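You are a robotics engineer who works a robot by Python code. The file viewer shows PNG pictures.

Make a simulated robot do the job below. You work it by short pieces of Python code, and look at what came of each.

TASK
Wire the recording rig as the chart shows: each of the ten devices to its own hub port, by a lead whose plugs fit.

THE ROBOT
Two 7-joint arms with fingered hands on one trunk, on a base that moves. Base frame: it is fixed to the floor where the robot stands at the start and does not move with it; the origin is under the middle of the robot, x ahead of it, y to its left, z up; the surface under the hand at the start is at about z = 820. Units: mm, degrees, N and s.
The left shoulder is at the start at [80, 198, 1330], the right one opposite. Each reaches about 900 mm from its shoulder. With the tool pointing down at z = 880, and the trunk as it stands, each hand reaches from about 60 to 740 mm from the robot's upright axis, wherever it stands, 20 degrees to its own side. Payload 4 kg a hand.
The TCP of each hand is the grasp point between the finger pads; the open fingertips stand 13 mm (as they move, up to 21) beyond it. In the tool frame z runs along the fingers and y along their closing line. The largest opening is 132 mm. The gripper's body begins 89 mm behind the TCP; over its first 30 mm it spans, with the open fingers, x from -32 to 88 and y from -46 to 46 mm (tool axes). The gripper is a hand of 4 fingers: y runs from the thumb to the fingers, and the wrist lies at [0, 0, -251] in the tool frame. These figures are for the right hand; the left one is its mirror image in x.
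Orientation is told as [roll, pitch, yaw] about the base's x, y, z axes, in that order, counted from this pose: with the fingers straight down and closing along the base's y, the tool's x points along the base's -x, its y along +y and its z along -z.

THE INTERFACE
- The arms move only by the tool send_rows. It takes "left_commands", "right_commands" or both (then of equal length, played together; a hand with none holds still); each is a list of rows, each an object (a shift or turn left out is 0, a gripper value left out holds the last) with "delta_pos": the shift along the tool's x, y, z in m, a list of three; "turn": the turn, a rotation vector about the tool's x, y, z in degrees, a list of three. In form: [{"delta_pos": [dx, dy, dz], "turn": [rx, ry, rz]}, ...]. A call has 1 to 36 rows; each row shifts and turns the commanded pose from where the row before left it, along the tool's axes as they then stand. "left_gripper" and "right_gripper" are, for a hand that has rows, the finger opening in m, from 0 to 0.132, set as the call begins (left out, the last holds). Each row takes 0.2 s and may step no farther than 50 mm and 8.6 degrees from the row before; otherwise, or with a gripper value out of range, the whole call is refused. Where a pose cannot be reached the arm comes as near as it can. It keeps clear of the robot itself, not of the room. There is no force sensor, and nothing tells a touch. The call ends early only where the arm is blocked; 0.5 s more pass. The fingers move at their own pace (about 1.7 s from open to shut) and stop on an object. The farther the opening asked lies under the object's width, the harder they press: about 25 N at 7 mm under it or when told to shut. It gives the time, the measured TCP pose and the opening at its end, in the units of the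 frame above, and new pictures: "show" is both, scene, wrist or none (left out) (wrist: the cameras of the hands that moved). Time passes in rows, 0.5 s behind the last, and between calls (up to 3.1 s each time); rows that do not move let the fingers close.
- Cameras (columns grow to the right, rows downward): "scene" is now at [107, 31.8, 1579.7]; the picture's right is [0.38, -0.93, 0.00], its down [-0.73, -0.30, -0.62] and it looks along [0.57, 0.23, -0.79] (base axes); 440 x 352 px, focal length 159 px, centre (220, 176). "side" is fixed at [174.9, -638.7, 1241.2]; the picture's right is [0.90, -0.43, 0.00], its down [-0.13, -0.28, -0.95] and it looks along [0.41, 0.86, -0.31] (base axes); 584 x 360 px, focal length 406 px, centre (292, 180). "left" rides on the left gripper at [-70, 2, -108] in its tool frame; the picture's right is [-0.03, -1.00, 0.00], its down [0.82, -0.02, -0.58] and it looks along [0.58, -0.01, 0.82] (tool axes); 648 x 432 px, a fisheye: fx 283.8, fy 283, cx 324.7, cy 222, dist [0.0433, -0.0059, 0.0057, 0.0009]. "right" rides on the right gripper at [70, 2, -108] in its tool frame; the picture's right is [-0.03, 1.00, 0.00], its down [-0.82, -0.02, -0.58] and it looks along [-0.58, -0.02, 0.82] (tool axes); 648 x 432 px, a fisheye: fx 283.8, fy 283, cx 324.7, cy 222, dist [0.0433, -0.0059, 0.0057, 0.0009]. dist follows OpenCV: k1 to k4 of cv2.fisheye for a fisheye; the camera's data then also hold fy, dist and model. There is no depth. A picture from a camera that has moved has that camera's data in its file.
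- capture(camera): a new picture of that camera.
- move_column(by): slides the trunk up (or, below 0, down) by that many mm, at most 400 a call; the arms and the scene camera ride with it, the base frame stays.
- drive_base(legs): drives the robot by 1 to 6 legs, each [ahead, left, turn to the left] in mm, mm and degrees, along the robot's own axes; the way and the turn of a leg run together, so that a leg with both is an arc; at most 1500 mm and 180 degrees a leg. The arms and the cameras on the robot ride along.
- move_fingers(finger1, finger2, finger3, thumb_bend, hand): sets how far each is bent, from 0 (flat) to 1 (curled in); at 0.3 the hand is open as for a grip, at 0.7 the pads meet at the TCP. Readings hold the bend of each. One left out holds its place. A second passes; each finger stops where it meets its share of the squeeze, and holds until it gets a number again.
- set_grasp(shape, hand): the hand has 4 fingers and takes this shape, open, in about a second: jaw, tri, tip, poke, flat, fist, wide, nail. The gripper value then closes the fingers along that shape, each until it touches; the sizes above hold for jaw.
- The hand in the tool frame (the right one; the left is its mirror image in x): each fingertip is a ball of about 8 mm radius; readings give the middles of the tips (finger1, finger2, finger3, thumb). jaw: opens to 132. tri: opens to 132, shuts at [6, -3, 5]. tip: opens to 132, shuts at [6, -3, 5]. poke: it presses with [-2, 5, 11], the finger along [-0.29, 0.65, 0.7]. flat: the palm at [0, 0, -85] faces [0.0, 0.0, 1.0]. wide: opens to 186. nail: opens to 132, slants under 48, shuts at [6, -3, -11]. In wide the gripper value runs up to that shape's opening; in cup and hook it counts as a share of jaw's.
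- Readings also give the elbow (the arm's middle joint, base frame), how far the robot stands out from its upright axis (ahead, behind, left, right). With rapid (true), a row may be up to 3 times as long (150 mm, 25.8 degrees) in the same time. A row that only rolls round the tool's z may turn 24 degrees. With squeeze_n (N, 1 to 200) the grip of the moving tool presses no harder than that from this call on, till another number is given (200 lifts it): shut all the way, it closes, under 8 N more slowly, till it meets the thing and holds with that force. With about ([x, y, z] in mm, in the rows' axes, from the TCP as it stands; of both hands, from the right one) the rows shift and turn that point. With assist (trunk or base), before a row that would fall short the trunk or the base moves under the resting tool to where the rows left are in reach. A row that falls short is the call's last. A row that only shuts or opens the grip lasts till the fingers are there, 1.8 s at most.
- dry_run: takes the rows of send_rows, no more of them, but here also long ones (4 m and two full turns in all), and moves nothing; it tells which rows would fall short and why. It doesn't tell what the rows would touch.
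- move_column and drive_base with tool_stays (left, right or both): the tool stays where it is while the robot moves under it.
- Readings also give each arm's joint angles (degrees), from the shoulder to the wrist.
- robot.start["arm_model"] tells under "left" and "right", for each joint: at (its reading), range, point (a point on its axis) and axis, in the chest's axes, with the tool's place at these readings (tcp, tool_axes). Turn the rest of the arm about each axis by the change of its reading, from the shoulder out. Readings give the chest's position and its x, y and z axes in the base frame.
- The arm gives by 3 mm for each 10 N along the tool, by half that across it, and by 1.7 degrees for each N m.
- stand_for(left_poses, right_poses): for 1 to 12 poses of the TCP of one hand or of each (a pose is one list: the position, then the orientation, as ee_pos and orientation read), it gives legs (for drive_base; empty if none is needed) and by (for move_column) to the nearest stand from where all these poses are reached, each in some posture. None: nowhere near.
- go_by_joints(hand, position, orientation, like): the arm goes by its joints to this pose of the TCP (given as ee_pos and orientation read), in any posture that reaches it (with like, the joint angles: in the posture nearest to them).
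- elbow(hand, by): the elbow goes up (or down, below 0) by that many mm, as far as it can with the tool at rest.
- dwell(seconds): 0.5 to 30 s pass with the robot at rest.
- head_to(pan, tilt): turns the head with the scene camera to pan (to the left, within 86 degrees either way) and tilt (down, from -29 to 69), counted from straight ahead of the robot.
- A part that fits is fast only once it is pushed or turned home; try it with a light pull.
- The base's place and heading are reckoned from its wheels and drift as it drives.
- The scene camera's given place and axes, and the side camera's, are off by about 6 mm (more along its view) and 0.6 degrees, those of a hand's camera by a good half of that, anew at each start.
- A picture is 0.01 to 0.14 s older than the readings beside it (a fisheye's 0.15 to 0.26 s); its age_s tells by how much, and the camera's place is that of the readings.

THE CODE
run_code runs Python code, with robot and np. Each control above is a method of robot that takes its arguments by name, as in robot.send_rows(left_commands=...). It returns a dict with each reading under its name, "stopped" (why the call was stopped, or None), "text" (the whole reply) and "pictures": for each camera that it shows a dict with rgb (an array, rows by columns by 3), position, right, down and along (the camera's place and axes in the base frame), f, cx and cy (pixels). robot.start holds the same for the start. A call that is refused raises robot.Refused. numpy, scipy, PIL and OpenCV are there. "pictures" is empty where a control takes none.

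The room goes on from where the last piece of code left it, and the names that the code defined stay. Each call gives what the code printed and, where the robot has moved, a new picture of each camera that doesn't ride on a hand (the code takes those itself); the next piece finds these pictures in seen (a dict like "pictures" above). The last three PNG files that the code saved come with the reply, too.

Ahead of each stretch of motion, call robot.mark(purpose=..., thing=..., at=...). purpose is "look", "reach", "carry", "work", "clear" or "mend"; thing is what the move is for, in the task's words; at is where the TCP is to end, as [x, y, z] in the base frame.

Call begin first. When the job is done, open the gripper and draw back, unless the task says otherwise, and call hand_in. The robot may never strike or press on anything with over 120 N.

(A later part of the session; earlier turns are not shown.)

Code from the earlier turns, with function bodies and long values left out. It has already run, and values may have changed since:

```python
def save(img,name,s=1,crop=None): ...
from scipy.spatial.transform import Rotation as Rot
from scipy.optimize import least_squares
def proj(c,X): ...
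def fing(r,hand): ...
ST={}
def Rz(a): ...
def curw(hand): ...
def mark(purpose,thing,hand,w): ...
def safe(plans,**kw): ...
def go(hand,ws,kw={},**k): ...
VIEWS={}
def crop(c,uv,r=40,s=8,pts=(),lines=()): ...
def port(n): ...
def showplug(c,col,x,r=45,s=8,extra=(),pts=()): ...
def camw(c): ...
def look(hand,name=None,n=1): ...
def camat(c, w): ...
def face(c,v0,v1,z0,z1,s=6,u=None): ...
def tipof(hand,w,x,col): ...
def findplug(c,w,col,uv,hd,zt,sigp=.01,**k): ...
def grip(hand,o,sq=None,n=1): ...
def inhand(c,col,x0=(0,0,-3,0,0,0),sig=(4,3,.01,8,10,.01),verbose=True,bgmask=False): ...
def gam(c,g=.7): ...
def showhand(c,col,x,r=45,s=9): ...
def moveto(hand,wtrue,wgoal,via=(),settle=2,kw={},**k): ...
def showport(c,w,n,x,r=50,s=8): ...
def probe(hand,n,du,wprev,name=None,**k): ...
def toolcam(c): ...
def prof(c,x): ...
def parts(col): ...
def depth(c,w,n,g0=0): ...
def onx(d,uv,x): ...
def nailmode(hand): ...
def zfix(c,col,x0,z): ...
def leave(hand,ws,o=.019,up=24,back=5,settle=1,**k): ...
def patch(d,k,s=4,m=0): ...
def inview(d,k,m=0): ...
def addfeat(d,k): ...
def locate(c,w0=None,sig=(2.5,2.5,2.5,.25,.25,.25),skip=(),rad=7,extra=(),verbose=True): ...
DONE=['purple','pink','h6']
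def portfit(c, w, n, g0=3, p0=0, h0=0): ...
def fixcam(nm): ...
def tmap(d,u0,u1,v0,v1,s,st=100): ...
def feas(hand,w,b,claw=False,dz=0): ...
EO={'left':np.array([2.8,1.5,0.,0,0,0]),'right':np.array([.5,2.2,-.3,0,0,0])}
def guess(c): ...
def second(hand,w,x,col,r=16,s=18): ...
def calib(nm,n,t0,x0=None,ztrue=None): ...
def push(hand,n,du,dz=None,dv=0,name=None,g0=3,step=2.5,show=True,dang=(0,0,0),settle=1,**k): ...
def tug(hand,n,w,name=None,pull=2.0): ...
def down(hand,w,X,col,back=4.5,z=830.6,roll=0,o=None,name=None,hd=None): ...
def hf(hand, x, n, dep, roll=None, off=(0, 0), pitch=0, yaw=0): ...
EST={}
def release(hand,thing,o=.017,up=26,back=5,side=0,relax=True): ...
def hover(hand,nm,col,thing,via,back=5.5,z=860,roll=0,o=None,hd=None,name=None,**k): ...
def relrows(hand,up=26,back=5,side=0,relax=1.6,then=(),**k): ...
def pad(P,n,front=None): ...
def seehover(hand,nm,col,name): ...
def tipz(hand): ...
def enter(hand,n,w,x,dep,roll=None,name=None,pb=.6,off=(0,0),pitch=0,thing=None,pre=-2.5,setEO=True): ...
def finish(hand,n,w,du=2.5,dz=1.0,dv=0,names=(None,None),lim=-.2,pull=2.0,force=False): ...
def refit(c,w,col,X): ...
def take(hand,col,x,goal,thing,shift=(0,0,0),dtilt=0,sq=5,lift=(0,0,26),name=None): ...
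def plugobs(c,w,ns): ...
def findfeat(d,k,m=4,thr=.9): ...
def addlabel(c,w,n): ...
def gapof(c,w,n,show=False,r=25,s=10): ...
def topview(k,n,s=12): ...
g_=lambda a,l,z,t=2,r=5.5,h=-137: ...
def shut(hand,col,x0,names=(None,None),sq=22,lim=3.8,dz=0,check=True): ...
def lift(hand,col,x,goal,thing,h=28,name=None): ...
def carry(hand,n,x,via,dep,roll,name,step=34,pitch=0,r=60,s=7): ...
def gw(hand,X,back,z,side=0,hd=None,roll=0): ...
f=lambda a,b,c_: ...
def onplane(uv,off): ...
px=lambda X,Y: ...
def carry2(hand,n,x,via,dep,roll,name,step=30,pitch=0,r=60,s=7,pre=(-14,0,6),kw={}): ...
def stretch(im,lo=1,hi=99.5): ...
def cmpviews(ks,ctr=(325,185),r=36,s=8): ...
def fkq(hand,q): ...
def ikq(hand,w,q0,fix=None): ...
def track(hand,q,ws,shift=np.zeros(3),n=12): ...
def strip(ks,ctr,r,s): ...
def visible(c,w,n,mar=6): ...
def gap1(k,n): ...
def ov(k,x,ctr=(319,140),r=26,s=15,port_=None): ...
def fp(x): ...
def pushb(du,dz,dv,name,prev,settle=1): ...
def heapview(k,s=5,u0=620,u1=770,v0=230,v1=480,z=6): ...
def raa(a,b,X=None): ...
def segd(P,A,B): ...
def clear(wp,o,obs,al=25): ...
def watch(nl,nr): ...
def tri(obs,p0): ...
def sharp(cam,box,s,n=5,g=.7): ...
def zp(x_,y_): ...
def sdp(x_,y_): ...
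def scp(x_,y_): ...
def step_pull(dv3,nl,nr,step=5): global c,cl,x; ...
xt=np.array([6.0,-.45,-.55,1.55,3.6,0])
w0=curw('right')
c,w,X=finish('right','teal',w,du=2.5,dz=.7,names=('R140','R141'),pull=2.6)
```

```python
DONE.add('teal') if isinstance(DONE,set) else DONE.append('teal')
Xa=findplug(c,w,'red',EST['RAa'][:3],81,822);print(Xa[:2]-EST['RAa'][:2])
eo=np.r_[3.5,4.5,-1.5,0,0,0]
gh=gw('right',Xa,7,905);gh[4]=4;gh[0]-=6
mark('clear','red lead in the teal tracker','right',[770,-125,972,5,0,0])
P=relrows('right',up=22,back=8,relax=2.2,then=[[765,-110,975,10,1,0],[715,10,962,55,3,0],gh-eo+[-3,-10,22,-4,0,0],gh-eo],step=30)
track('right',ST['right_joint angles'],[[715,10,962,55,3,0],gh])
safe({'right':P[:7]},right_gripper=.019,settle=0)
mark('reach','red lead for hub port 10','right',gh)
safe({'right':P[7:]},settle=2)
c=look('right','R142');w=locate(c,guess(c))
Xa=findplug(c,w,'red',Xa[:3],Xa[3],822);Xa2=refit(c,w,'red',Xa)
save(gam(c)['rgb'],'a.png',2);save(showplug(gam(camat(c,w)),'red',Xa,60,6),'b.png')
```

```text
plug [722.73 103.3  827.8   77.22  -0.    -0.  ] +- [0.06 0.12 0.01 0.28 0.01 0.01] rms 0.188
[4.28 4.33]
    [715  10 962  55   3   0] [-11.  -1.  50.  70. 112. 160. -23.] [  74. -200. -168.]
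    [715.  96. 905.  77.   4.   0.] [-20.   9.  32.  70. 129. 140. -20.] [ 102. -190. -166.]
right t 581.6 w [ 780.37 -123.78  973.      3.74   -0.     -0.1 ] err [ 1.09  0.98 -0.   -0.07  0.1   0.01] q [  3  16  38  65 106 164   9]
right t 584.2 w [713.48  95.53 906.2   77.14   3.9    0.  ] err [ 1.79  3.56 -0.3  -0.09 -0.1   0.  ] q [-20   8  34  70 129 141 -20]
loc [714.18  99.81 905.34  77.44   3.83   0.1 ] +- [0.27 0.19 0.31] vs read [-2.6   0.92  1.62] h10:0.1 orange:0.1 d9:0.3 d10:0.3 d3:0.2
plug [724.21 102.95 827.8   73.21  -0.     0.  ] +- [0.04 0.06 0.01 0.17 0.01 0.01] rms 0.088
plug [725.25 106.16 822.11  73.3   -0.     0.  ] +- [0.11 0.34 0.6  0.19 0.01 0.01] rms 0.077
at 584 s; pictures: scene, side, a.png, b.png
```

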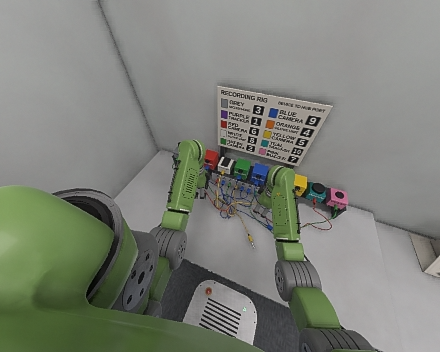

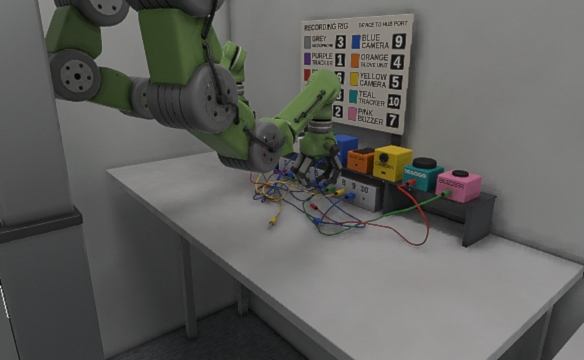

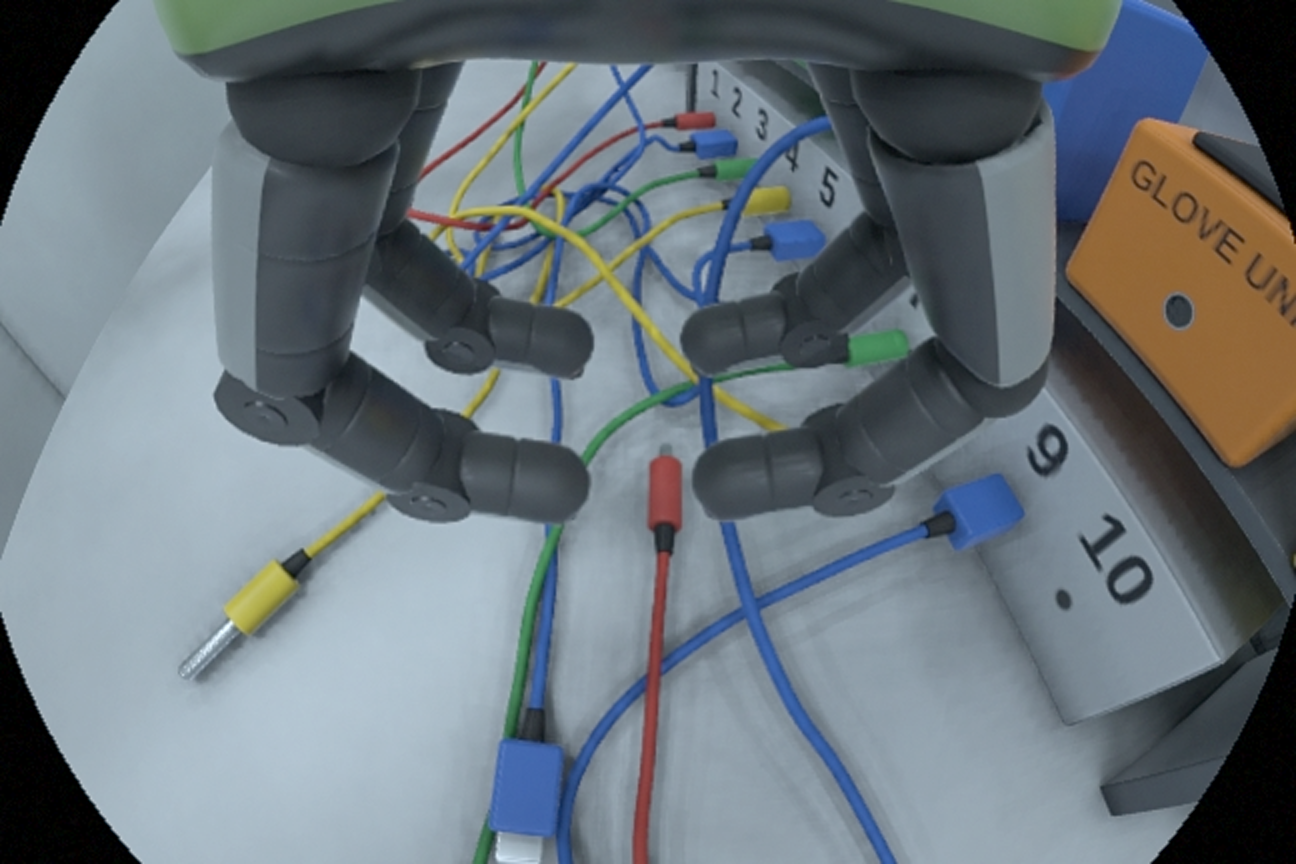

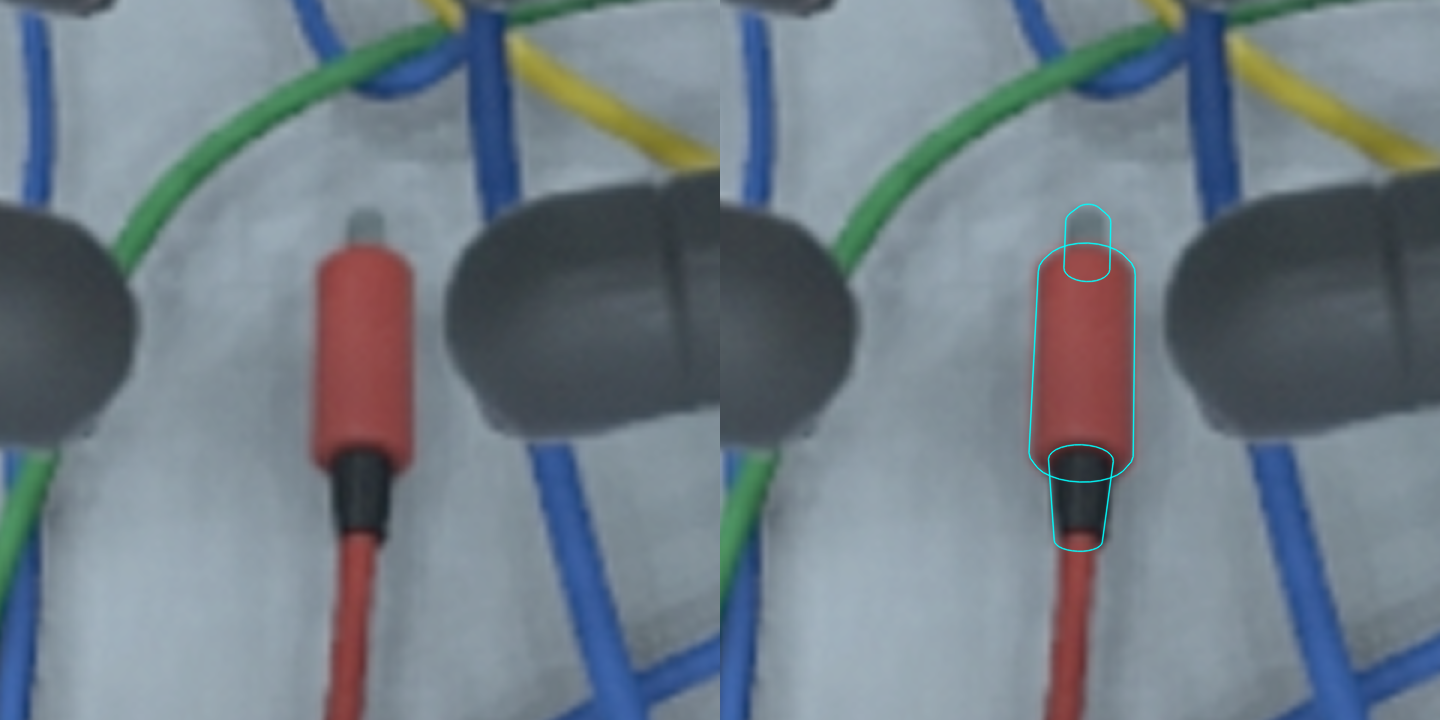

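```python
for k in ['R44','R46','R69','R70','R109','L86','L173']:
    print(k,VIEWS[k]['w'].round(1))
import types
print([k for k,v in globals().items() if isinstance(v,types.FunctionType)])
print(ST['stands out'])
cl=look('left','L184');save(gam(cl)['rgb'],'a.png',2);save(sharp('side',(270,70,400,230),8),'b.png')
```

```text
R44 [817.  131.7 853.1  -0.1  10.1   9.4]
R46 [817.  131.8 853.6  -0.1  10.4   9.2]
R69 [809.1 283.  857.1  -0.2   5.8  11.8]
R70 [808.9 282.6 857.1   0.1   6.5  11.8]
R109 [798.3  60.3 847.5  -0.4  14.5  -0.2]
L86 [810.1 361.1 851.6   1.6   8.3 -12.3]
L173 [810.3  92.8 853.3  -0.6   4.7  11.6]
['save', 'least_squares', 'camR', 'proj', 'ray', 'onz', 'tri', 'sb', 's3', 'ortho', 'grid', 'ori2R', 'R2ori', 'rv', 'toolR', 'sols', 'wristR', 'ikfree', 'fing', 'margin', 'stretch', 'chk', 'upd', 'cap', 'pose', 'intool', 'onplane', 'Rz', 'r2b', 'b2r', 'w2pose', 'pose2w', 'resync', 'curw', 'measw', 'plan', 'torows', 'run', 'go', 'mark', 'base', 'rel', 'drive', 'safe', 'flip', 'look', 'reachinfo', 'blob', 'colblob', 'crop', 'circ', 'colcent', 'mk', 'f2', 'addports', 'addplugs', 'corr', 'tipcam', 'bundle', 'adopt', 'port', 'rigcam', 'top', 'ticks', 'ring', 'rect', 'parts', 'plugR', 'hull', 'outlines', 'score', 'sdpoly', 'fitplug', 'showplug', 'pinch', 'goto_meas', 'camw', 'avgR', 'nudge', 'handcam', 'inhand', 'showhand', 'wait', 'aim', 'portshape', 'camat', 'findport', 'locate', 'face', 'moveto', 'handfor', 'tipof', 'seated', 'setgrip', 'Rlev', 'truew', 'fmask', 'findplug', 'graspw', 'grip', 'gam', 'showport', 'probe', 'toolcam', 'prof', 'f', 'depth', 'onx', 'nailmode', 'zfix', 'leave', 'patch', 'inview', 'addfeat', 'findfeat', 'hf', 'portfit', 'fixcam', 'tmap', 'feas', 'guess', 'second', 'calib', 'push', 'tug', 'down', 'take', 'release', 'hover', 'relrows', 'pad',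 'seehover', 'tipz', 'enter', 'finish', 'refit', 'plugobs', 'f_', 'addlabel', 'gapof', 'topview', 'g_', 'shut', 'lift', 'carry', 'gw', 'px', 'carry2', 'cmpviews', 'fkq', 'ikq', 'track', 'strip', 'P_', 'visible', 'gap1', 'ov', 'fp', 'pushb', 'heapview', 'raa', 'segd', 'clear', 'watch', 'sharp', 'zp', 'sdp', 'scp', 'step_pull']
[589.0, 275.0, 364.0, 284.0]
at 584 s; pictures: a.png, b.png
```

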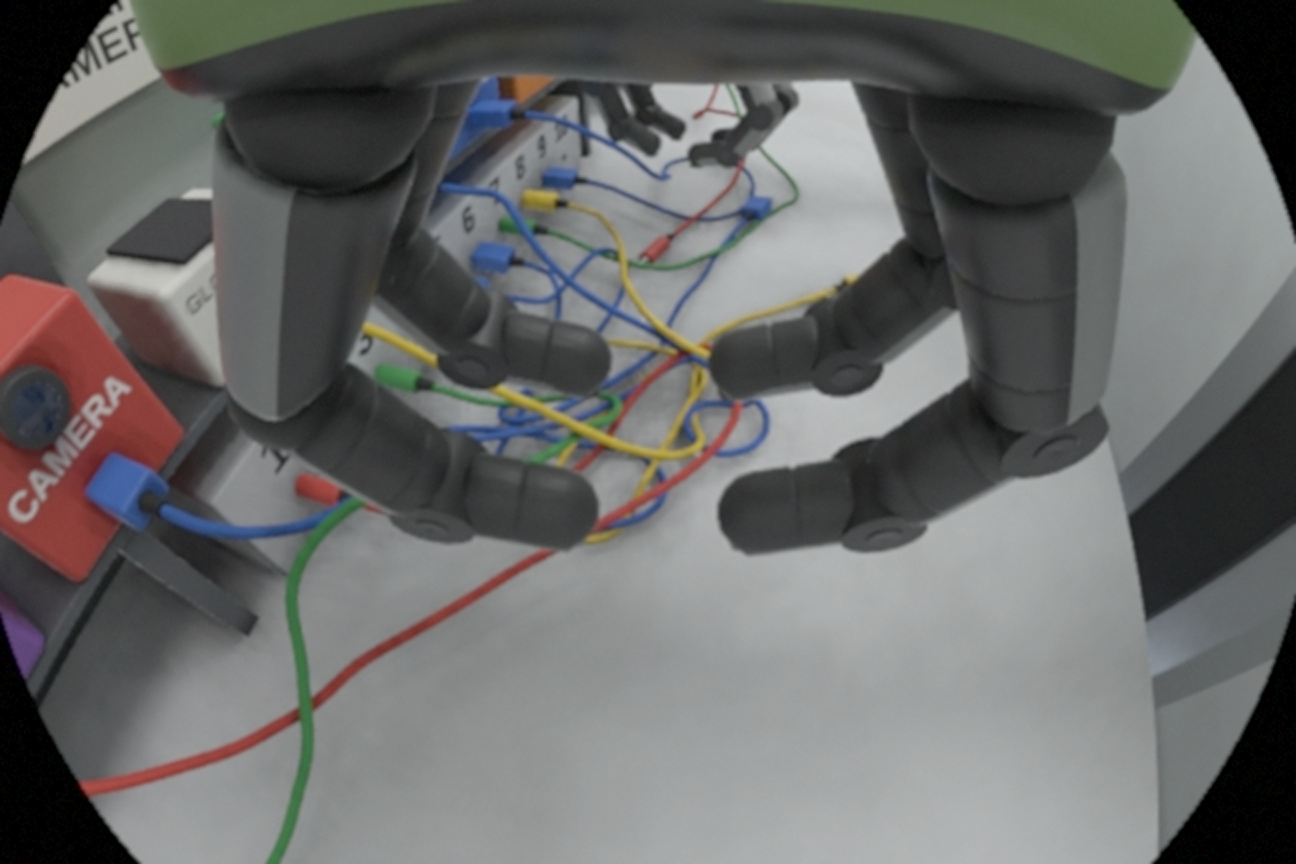

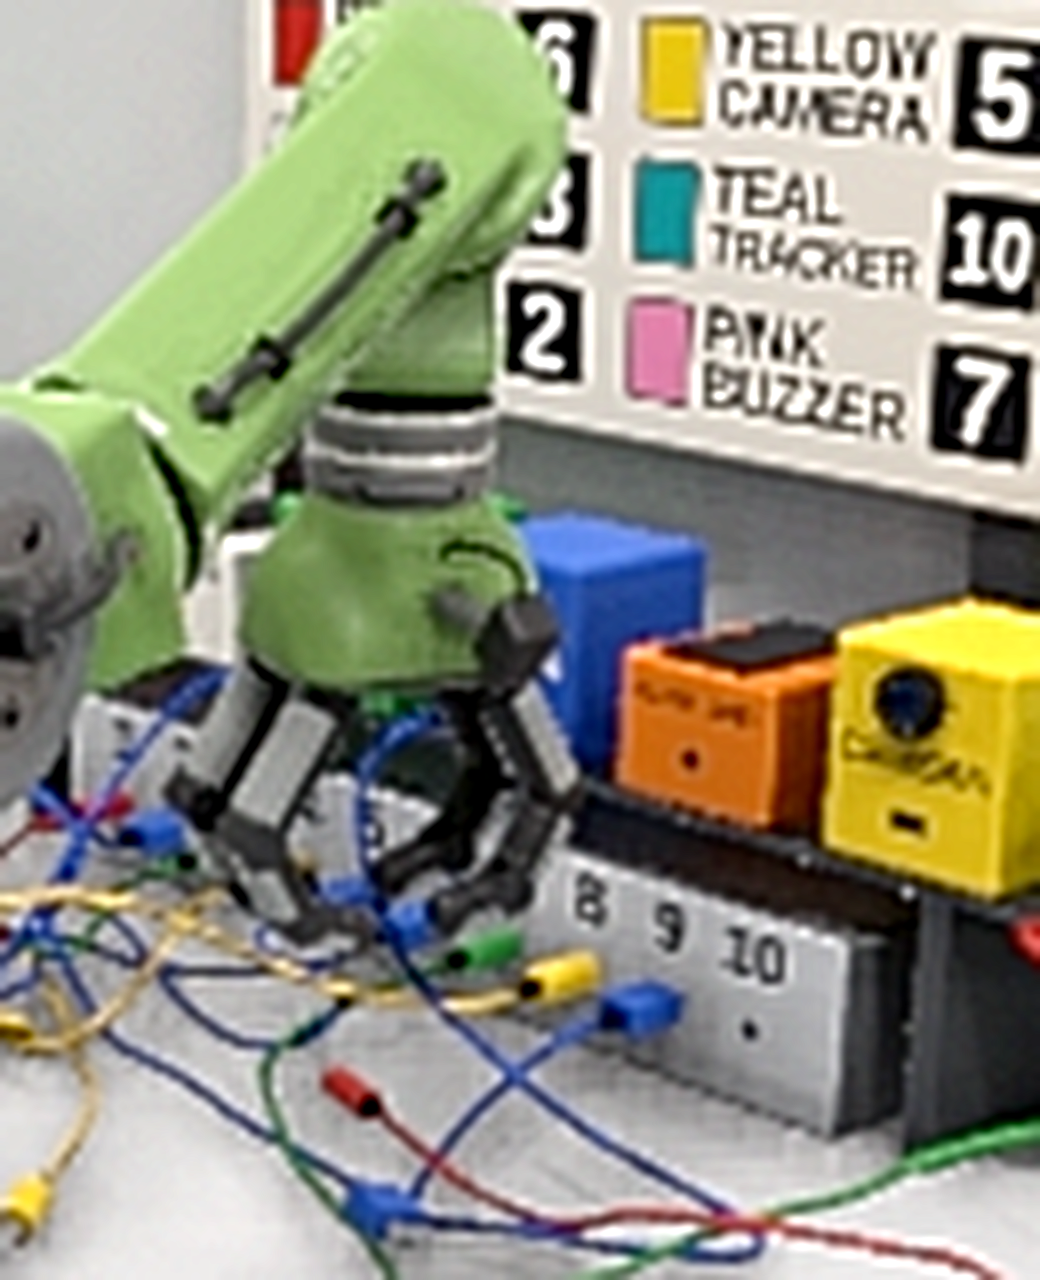

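```python
Xa[:3]=[724.4,103.5,826.8];hd=Xa[3]
def G_(side,z,back=7.5,tilt=3): 
    g=gw('right',Xa,back,z,side=side);g[4]=tilt;return g
e_=np.r_[3.2,6.0,-1.3,0,0,0]
go('right',[G_(13,880)-e_,G_(12,858)-e_,G_(5,847)-e_,G_(0.5,842)-e_],step=14,kw=dict(settle=2))
c=look('right','R143');w=locate(c,guess(c));tipz('right')
Xa=findplug(c,w,'red',Xa[:3],Xa[3],821);Xa2=refit(c,w,'red',Xa);print(G_(0,842)-w)
save(gam(c)['rgb'],'a.png',2)
```

```text
right t 586.0 w [719.43  93.51 842.16  73.04   3.1    0.1 ] err [ 0.87  3.04 -1.14 -0.17  0.1   0.1 ] q [-20  12  23  68 139 125  -6]
loc [720.85  98.59 841.67  73.1    3.11   0.04] +- [0.58 0.46 0.54] vs read [-2.6   1.34  1.85] h10:0.0 d9:0.1
tip z [840.3, 841.7, 841.7, 840.4]
plug [724.35 103.96 826.8   73.81   0.     0.  ] +- [0.03 0.05 0.01 0.11 0.01 0.01] rms 0.075
plug [724.57 104.57 826.08  73.81   0.     0.  ] +- [0.08 0.22 0.25 0.11 0.01 0.01] rms 0.076
[ 1.41 -1.83  0.33  0.7  -0.11 -0.04]
at 586 s; pictures: scene, side, a.png
```

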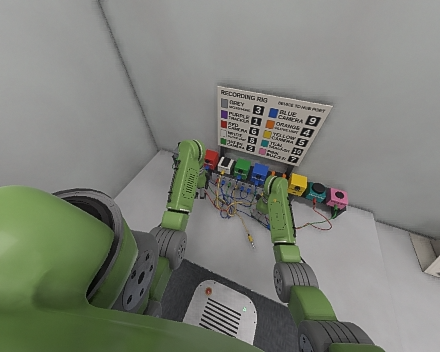

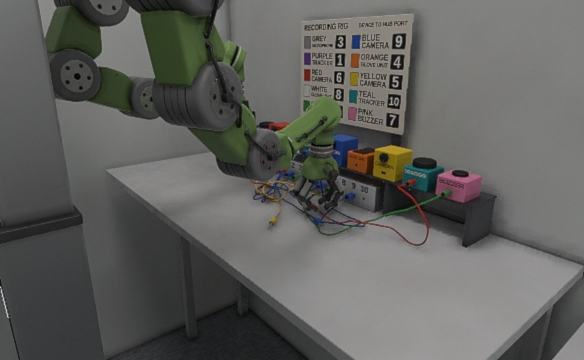

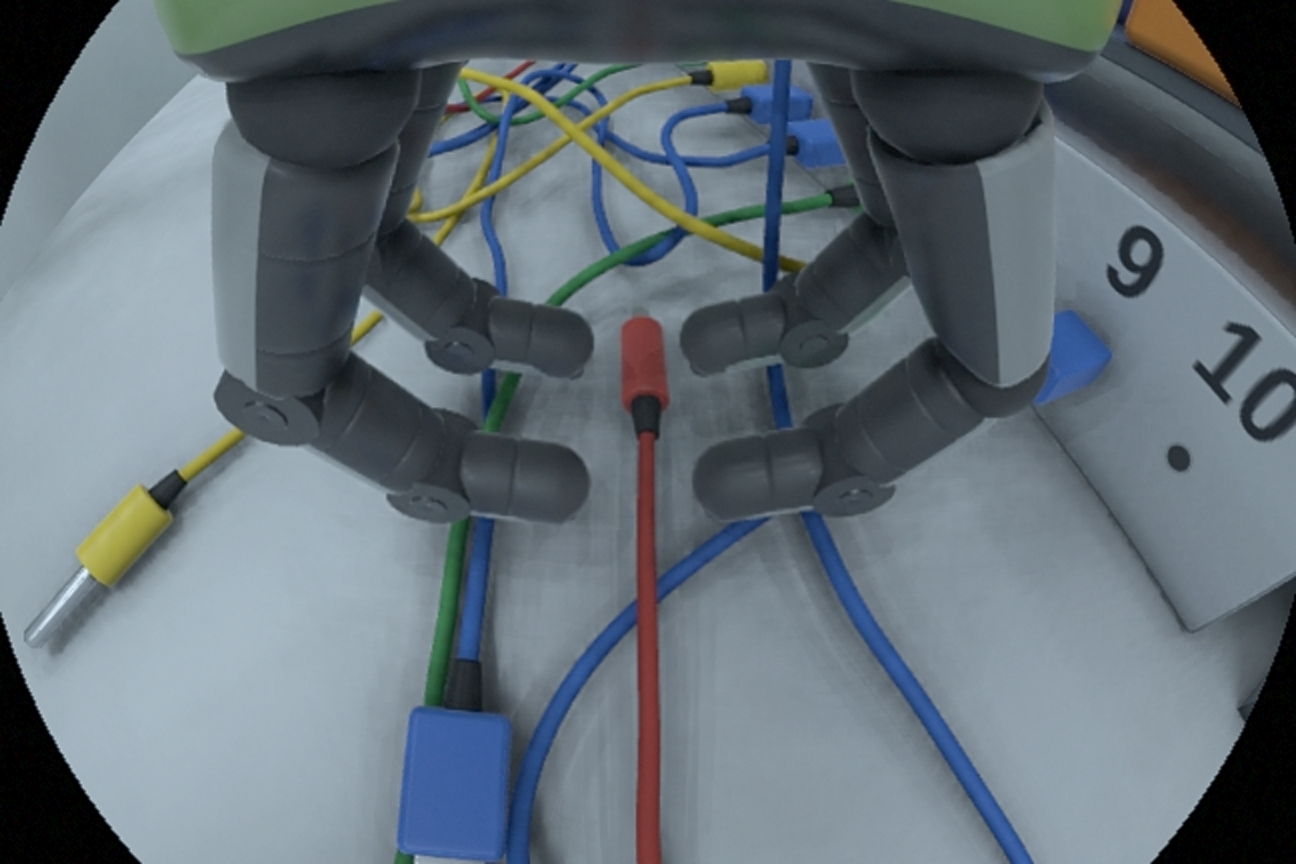

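```python
g=G_(0,830.0);moveto('right',w,g,step=5,settle=1)
c=look('right','R144');w=locate(c,guess(c));tipz('right');fing(ST,'right')
x=inhand(c,'red',(7,0,-4,0,-1,0),sig=(4,3,2,8,4,.01));save(showhand(c,'red',x,75,5),'a.png')
```

```text
right t 587.5 w [722.95  92.15 832.46  73.62   3.1   -0.3 ] err [ 2.98  3.52  0.83 -0.29  0.21 -0.26] q [-20  12  21  67 140 122  -5]
loc [723.43  97.01 832.23  73.73   3.05  -0.16] +- [0.55 0.44 0.51] vs read [-2.21  1.38  2.92] h10:0.0 d9:0.1
tip z [830.5, 831.9, 832.7, 830.8]
right nail 19.0 [0.7, 0.7, 0.7, 0.55] [[18.5, 18.1, -11.1], [-18.2, 17.5, -10.5], [-18.0, -17.8, -11.2], [19.2, -17.5, -11.3]] None
inhand [ 8.25  1.08 -5.89  1.23 -0.08  0.  ] gap 19.7 tips y 170.3 ctr y 166.8 cord -3 rms 0.064
at 588 s; pictures: scene, side, a.png
```

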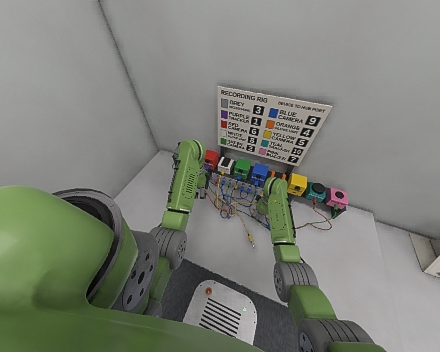

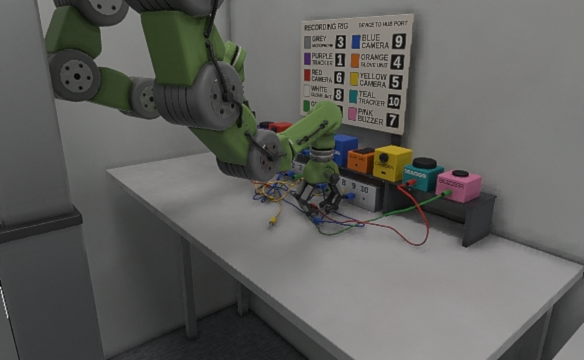

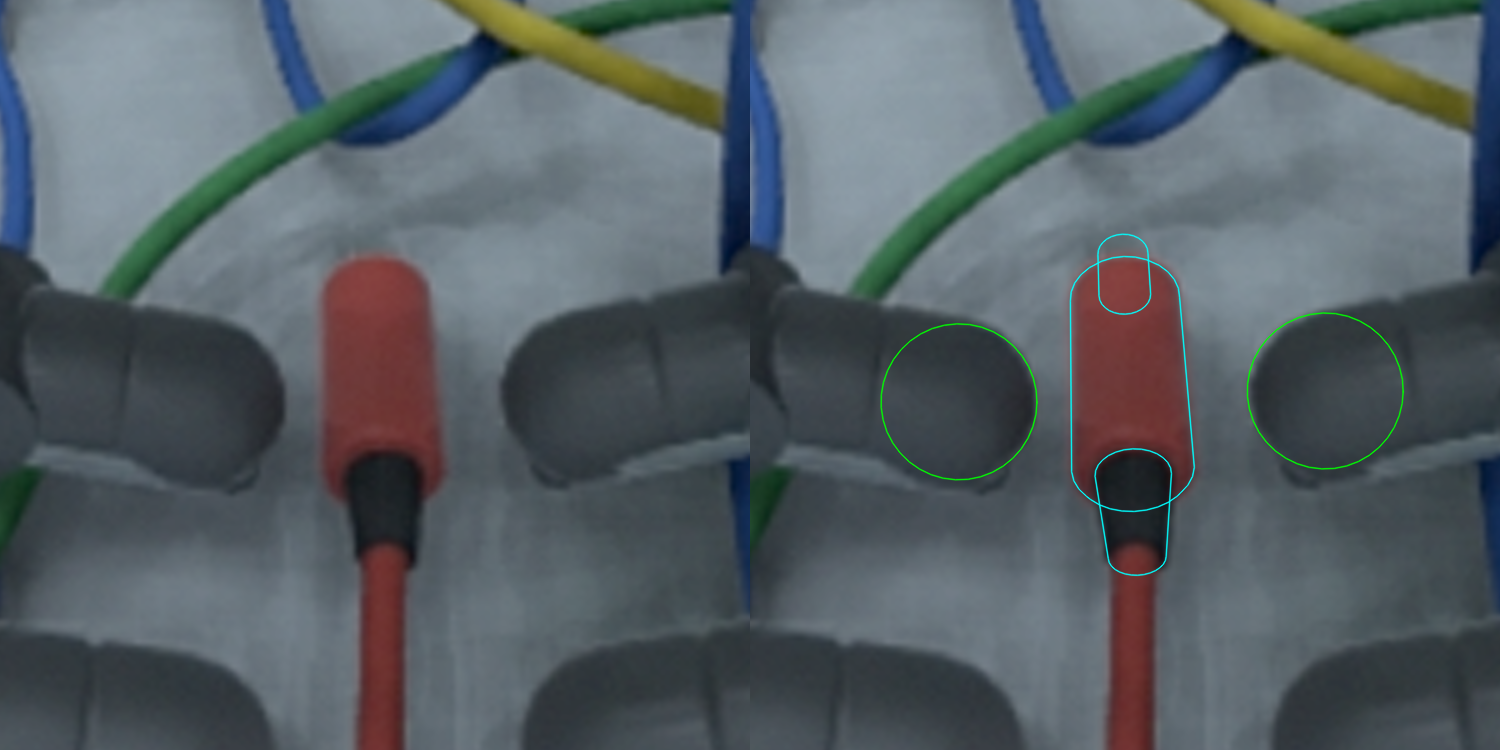

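```python
go('right',[curw('right')+[-.6,.2,-.6,0,-1.3,0]],step=5,kw=dict(settle=0))
grip('right',0,22)
c,x=lift('right','red',np.array([8,0,-4.5,1,0,0]),'h10','red lead to hub port 10',h=27,name='R145')
save(gam(c)['rgb'],'b.png',1.8)
```

```text
right t 588.3 w [721.54  91.39 832.47  73.84   1.5    0.  ] err [ 2.17  2.56  1.44 -0.07 -0.09  0.04] q [-20  13  22  66 138 123  -6]
right t 589.1 w [722.74  91.9  833.1   73.93   1.6   -0.1 ] err [ 3.38  3.07  2.07  0.02  0.01 -0.06] q [-20  13  22  66 138 123  -6]
right nail 7.9 [0.73, 0.73, 0.73, 0.58] [[17.9, 10.1, -10.6], [-17.6, 11.7, -9.9], [-17.9, -11.0, -11.0], [18.7, -12.5, -10.4]] None
right t 590.8 w [720.37  89.7  856.8   73.94   1.6    0.  ] err [ 1.01  0.87 -1.23  0.03  0.01  0.04] q [-20  11  26  68 134 130 -10]
inhand [ 7.55 -1.37 -4.53  0.38  0.65 -0.  ] gap 7.0 tips y 169.8 ctr y 165.8 cord -0 rms 0.06
right nail 0.0 [0.76, 0.74, 0.73, 0.61] [[18.3, 4.8, -9.6], [-18.2, 9.9, -10.6], [-17.9, -11.7, -11.7], [18.8, -7.9, -10.0]] None
at 591 s; pictures: scene, side, a.png, b.png
```

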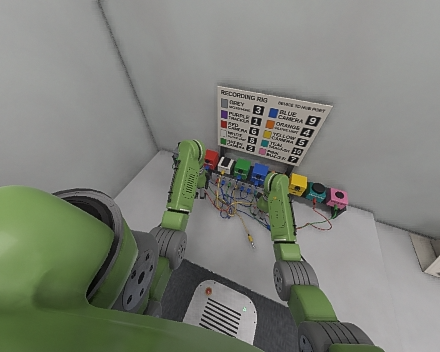

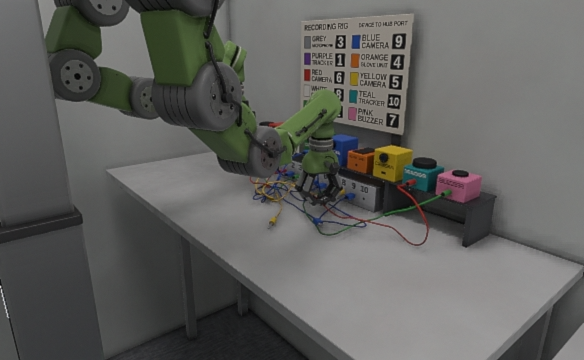

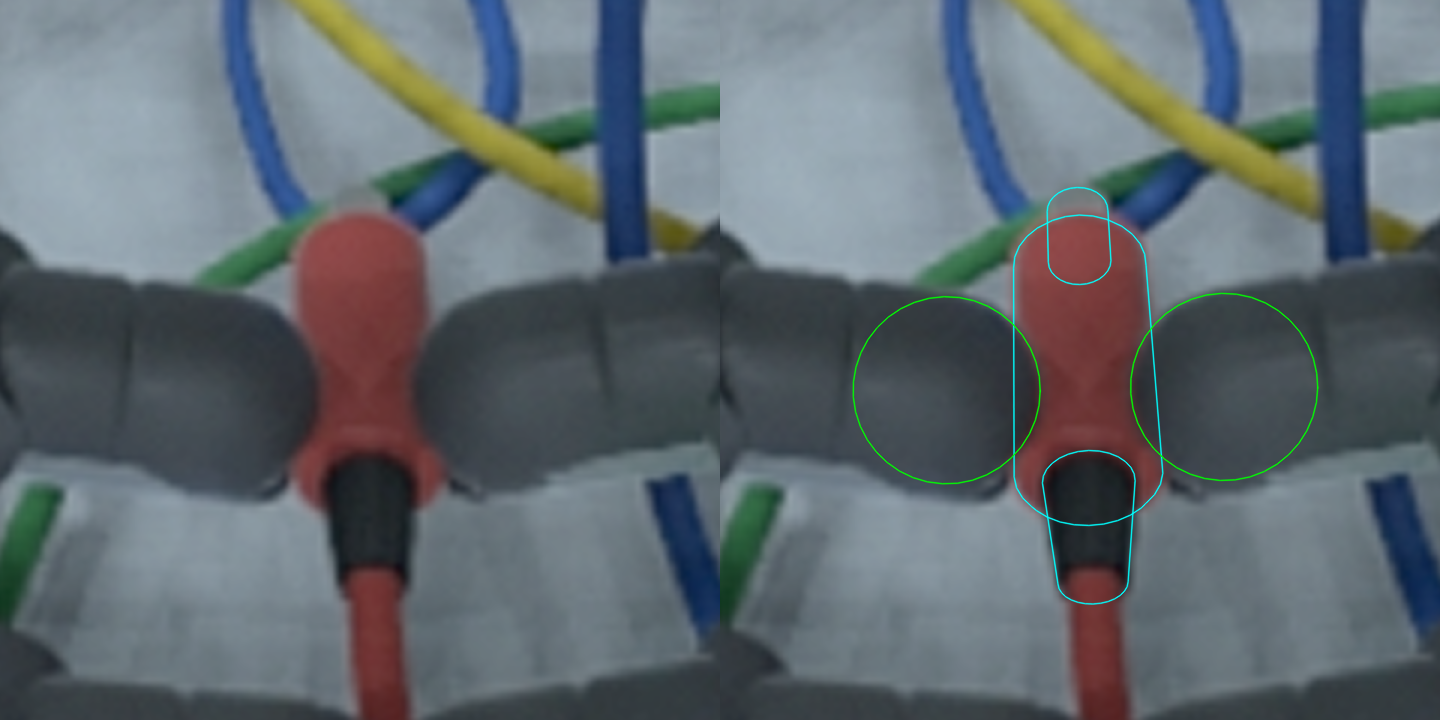

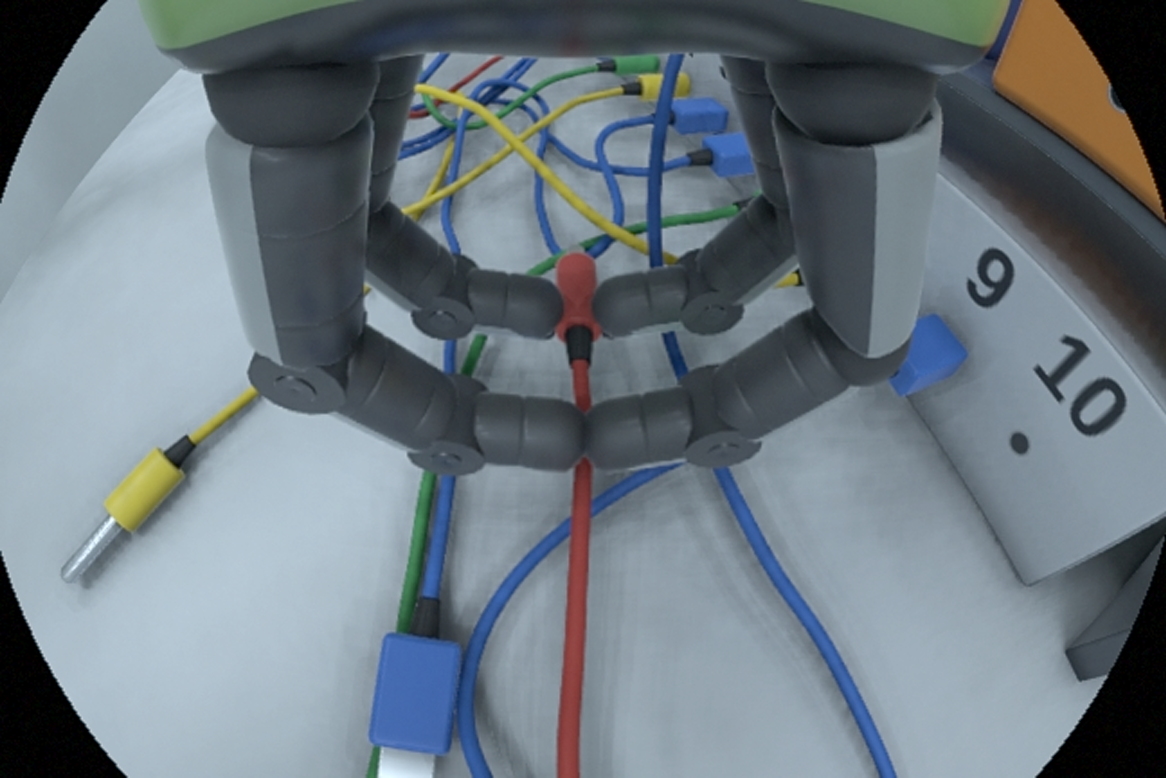

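```python
vl=VIEWS['L179'];dl=camat(vl,guess(cl)*0+camw(vl)+np.r_[3,2,-1,0,0,0]);wr_=camw(VIEWS['R126'])+np.r_[3.5,4,-1,0,0,0]
Rh_=Rz(wr_[3])@Rot.from_euler('y',-wr_[4],degrees=True).as_matrix()
def hp(uv,y): 
    sol=least_squares(lambda p:proj(dl,(wr_[:3]+Rh_@[p[0],y,p[1]])[None])[0]-np.array(uv)/2,[0,100]);return sol.x.round(1)
for nm,uv,y in [('box top out',(724,116),-10),('box bot out',(714,172),-10),('box bot in',(683,168),-10),('cam out',(456,118),-8),('body bot front',(676,205),-40),('body bot rear',(548,195),-40)]: print(nm,hp(uv,y))
save(sharp('left',(230,30,420,110),8,1),'b.png')
save(stretch(crop(gam(vl),(305,110),90,8)),'a.png')
d=camat(VIEWS['R124'],VIEWS['R124']['w'])
im=face(d,None) if False else None
```

```text
box top out [ 29.1 129. ]
box bot out [31.9 97.4]
box bot in [15.5 96.7]
cam out [-101.6  109.4]
body bot front [11.1 90.5]
body bot rear [-49.8  87. ]
at 591 s; pictures: b.png, a.png
```

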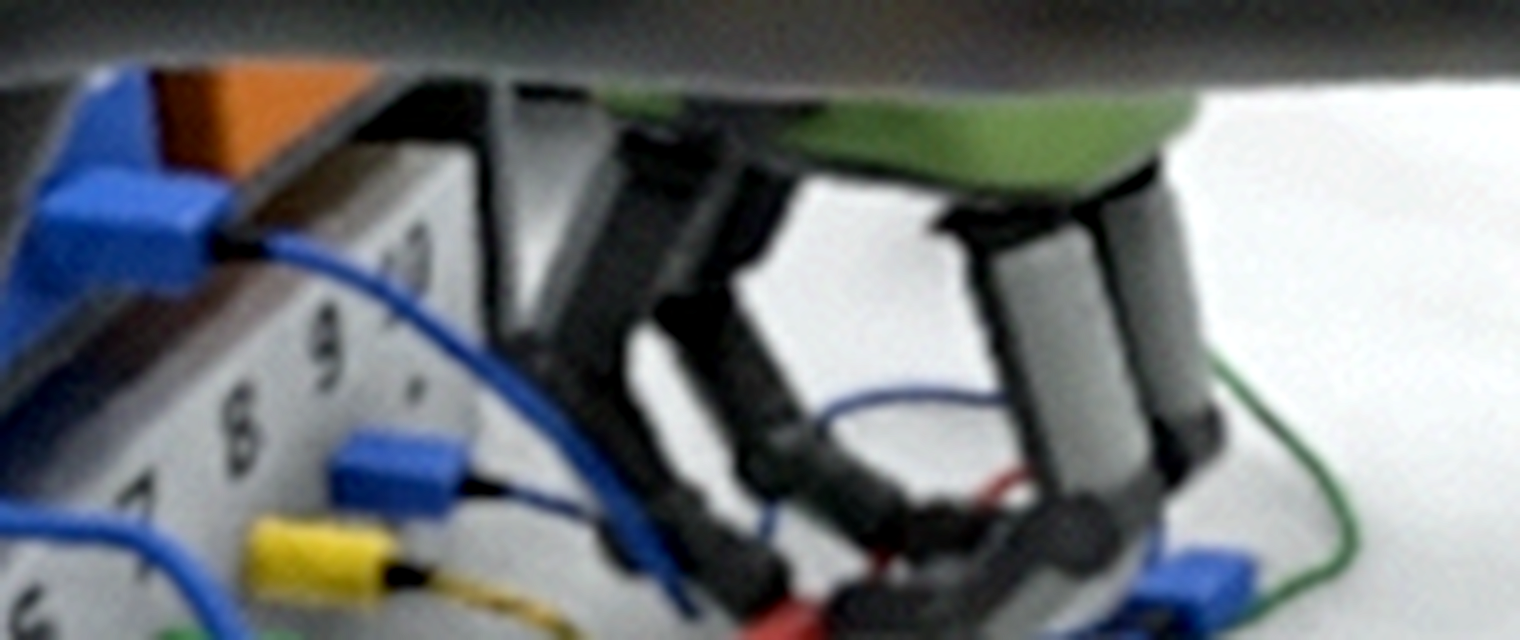

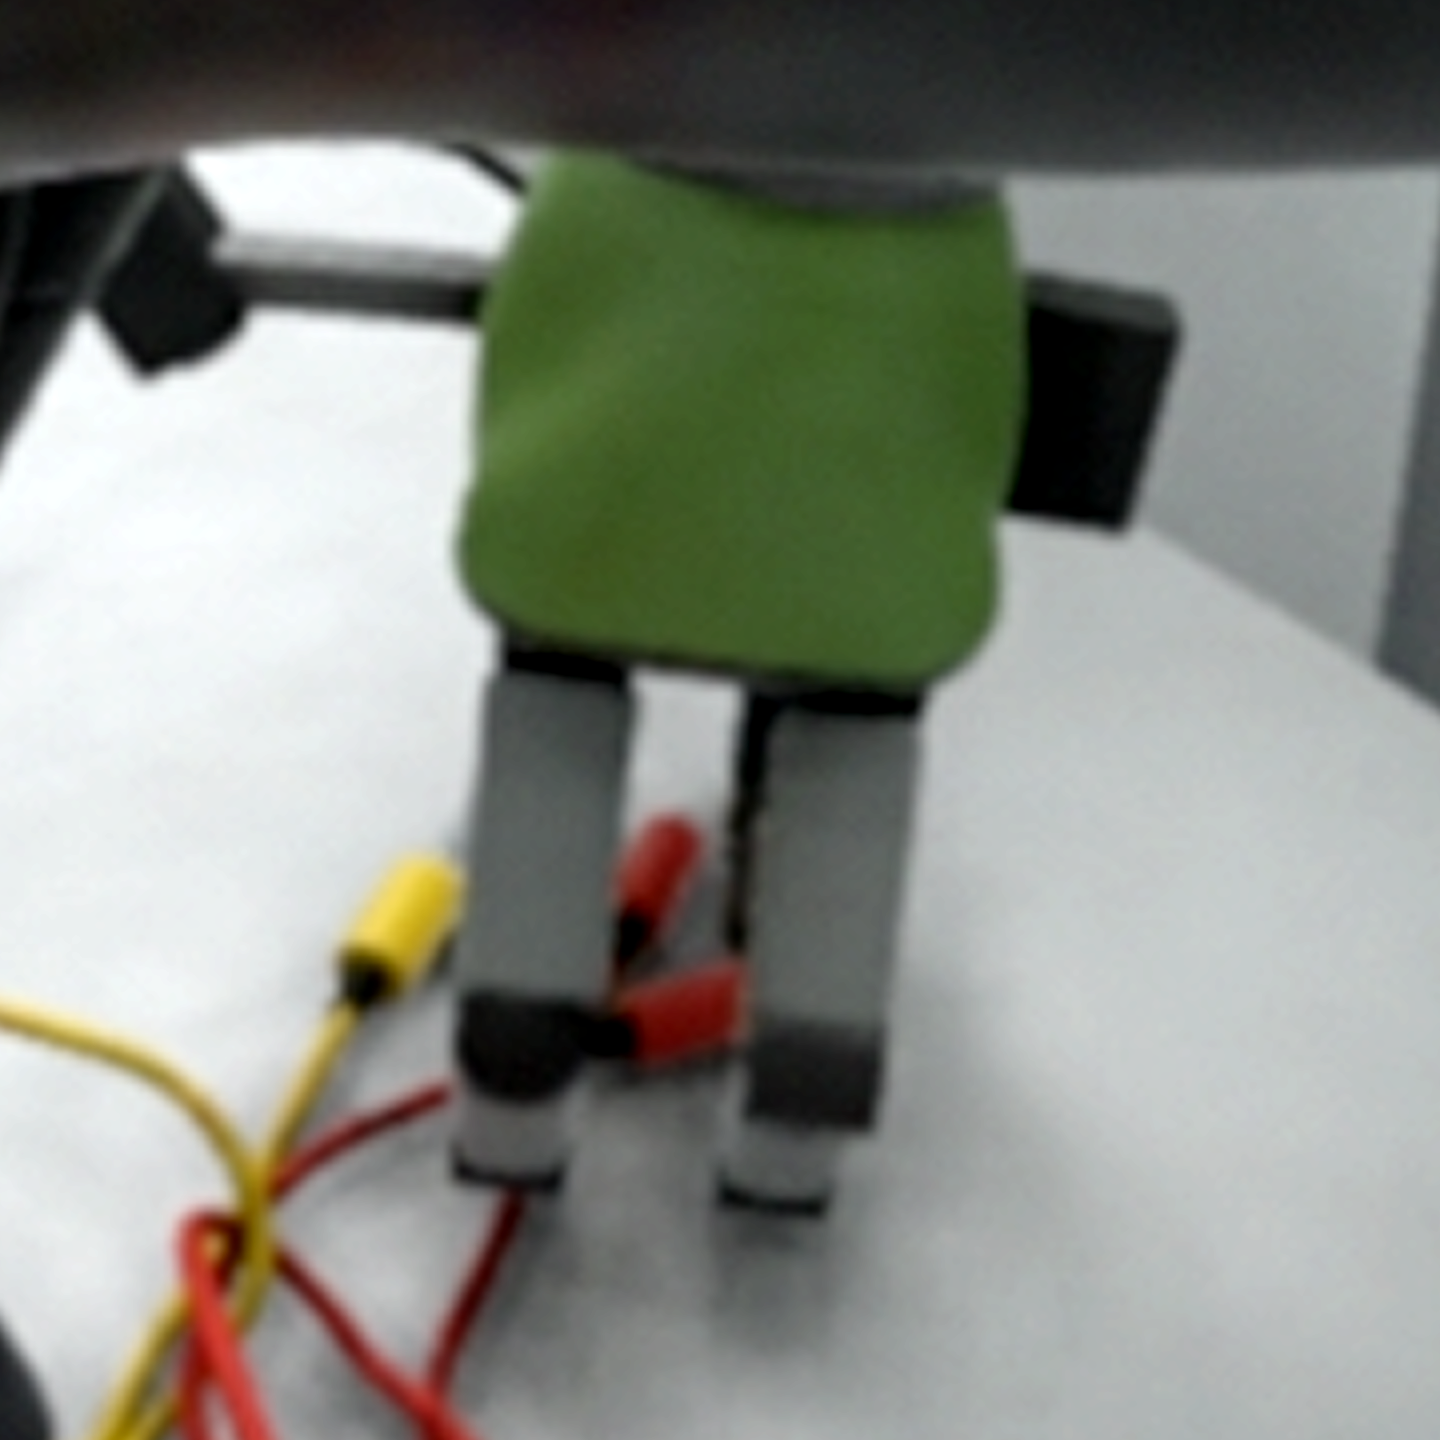

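```python
EO['right'][:3]=[3.5,5,-1.5]
via=[[719,82,900,68,2,0],[742,45,908,32,3,3],[770,18,885,6,4,8]]
c,w,x=carry2('right','h10',x,via,-8,9,'R146',step=22,pitch=2,pre=(-9,0,8),kw=dict(squeeze_n=200,right_gripper=0))
```

```text
goal [791.58  18.43 854.53  -0.07   3.31   9.  ] (np.float64(549.472980529293), np.float64(9.312784294096252), np.float64(57.38022855862821))
right t 594.1 w [788.76  16.29 854.77  -0.09   3.65   9.08] err [ 0.68  2.86 -1.26 -0.02  0.34  0.08] q [ -9  21  12  70 147 121  59]
right nail 0.0 [0.76, 0.74, 0.73, 0.85] [[18.7, 4.2, -10.0], [-18.2, 9.9, -10.6], [-17.6, -12.4, -9.8], [18.8, -7.9, -10.0]] None
loc [793.14  19.9  853.25  -0.06   3.53   9.03] +- [0.39 0.1  0.28] vs read [ 0.46  0.13 -0.59] h10:0.1 d3:0.0 d6:0.1 d9:0.2 d10:0.2
inhand [ 7.19 -1.57 -4.32  0.18  0.67 -0.  ] gap 6.9 tips y 170.7 ctr y 165.9 cord 1 rms 0.059
tip [-6.79  1.15 -1.01]
at 594 s; pictures: scene, side, a.png, b.png
```

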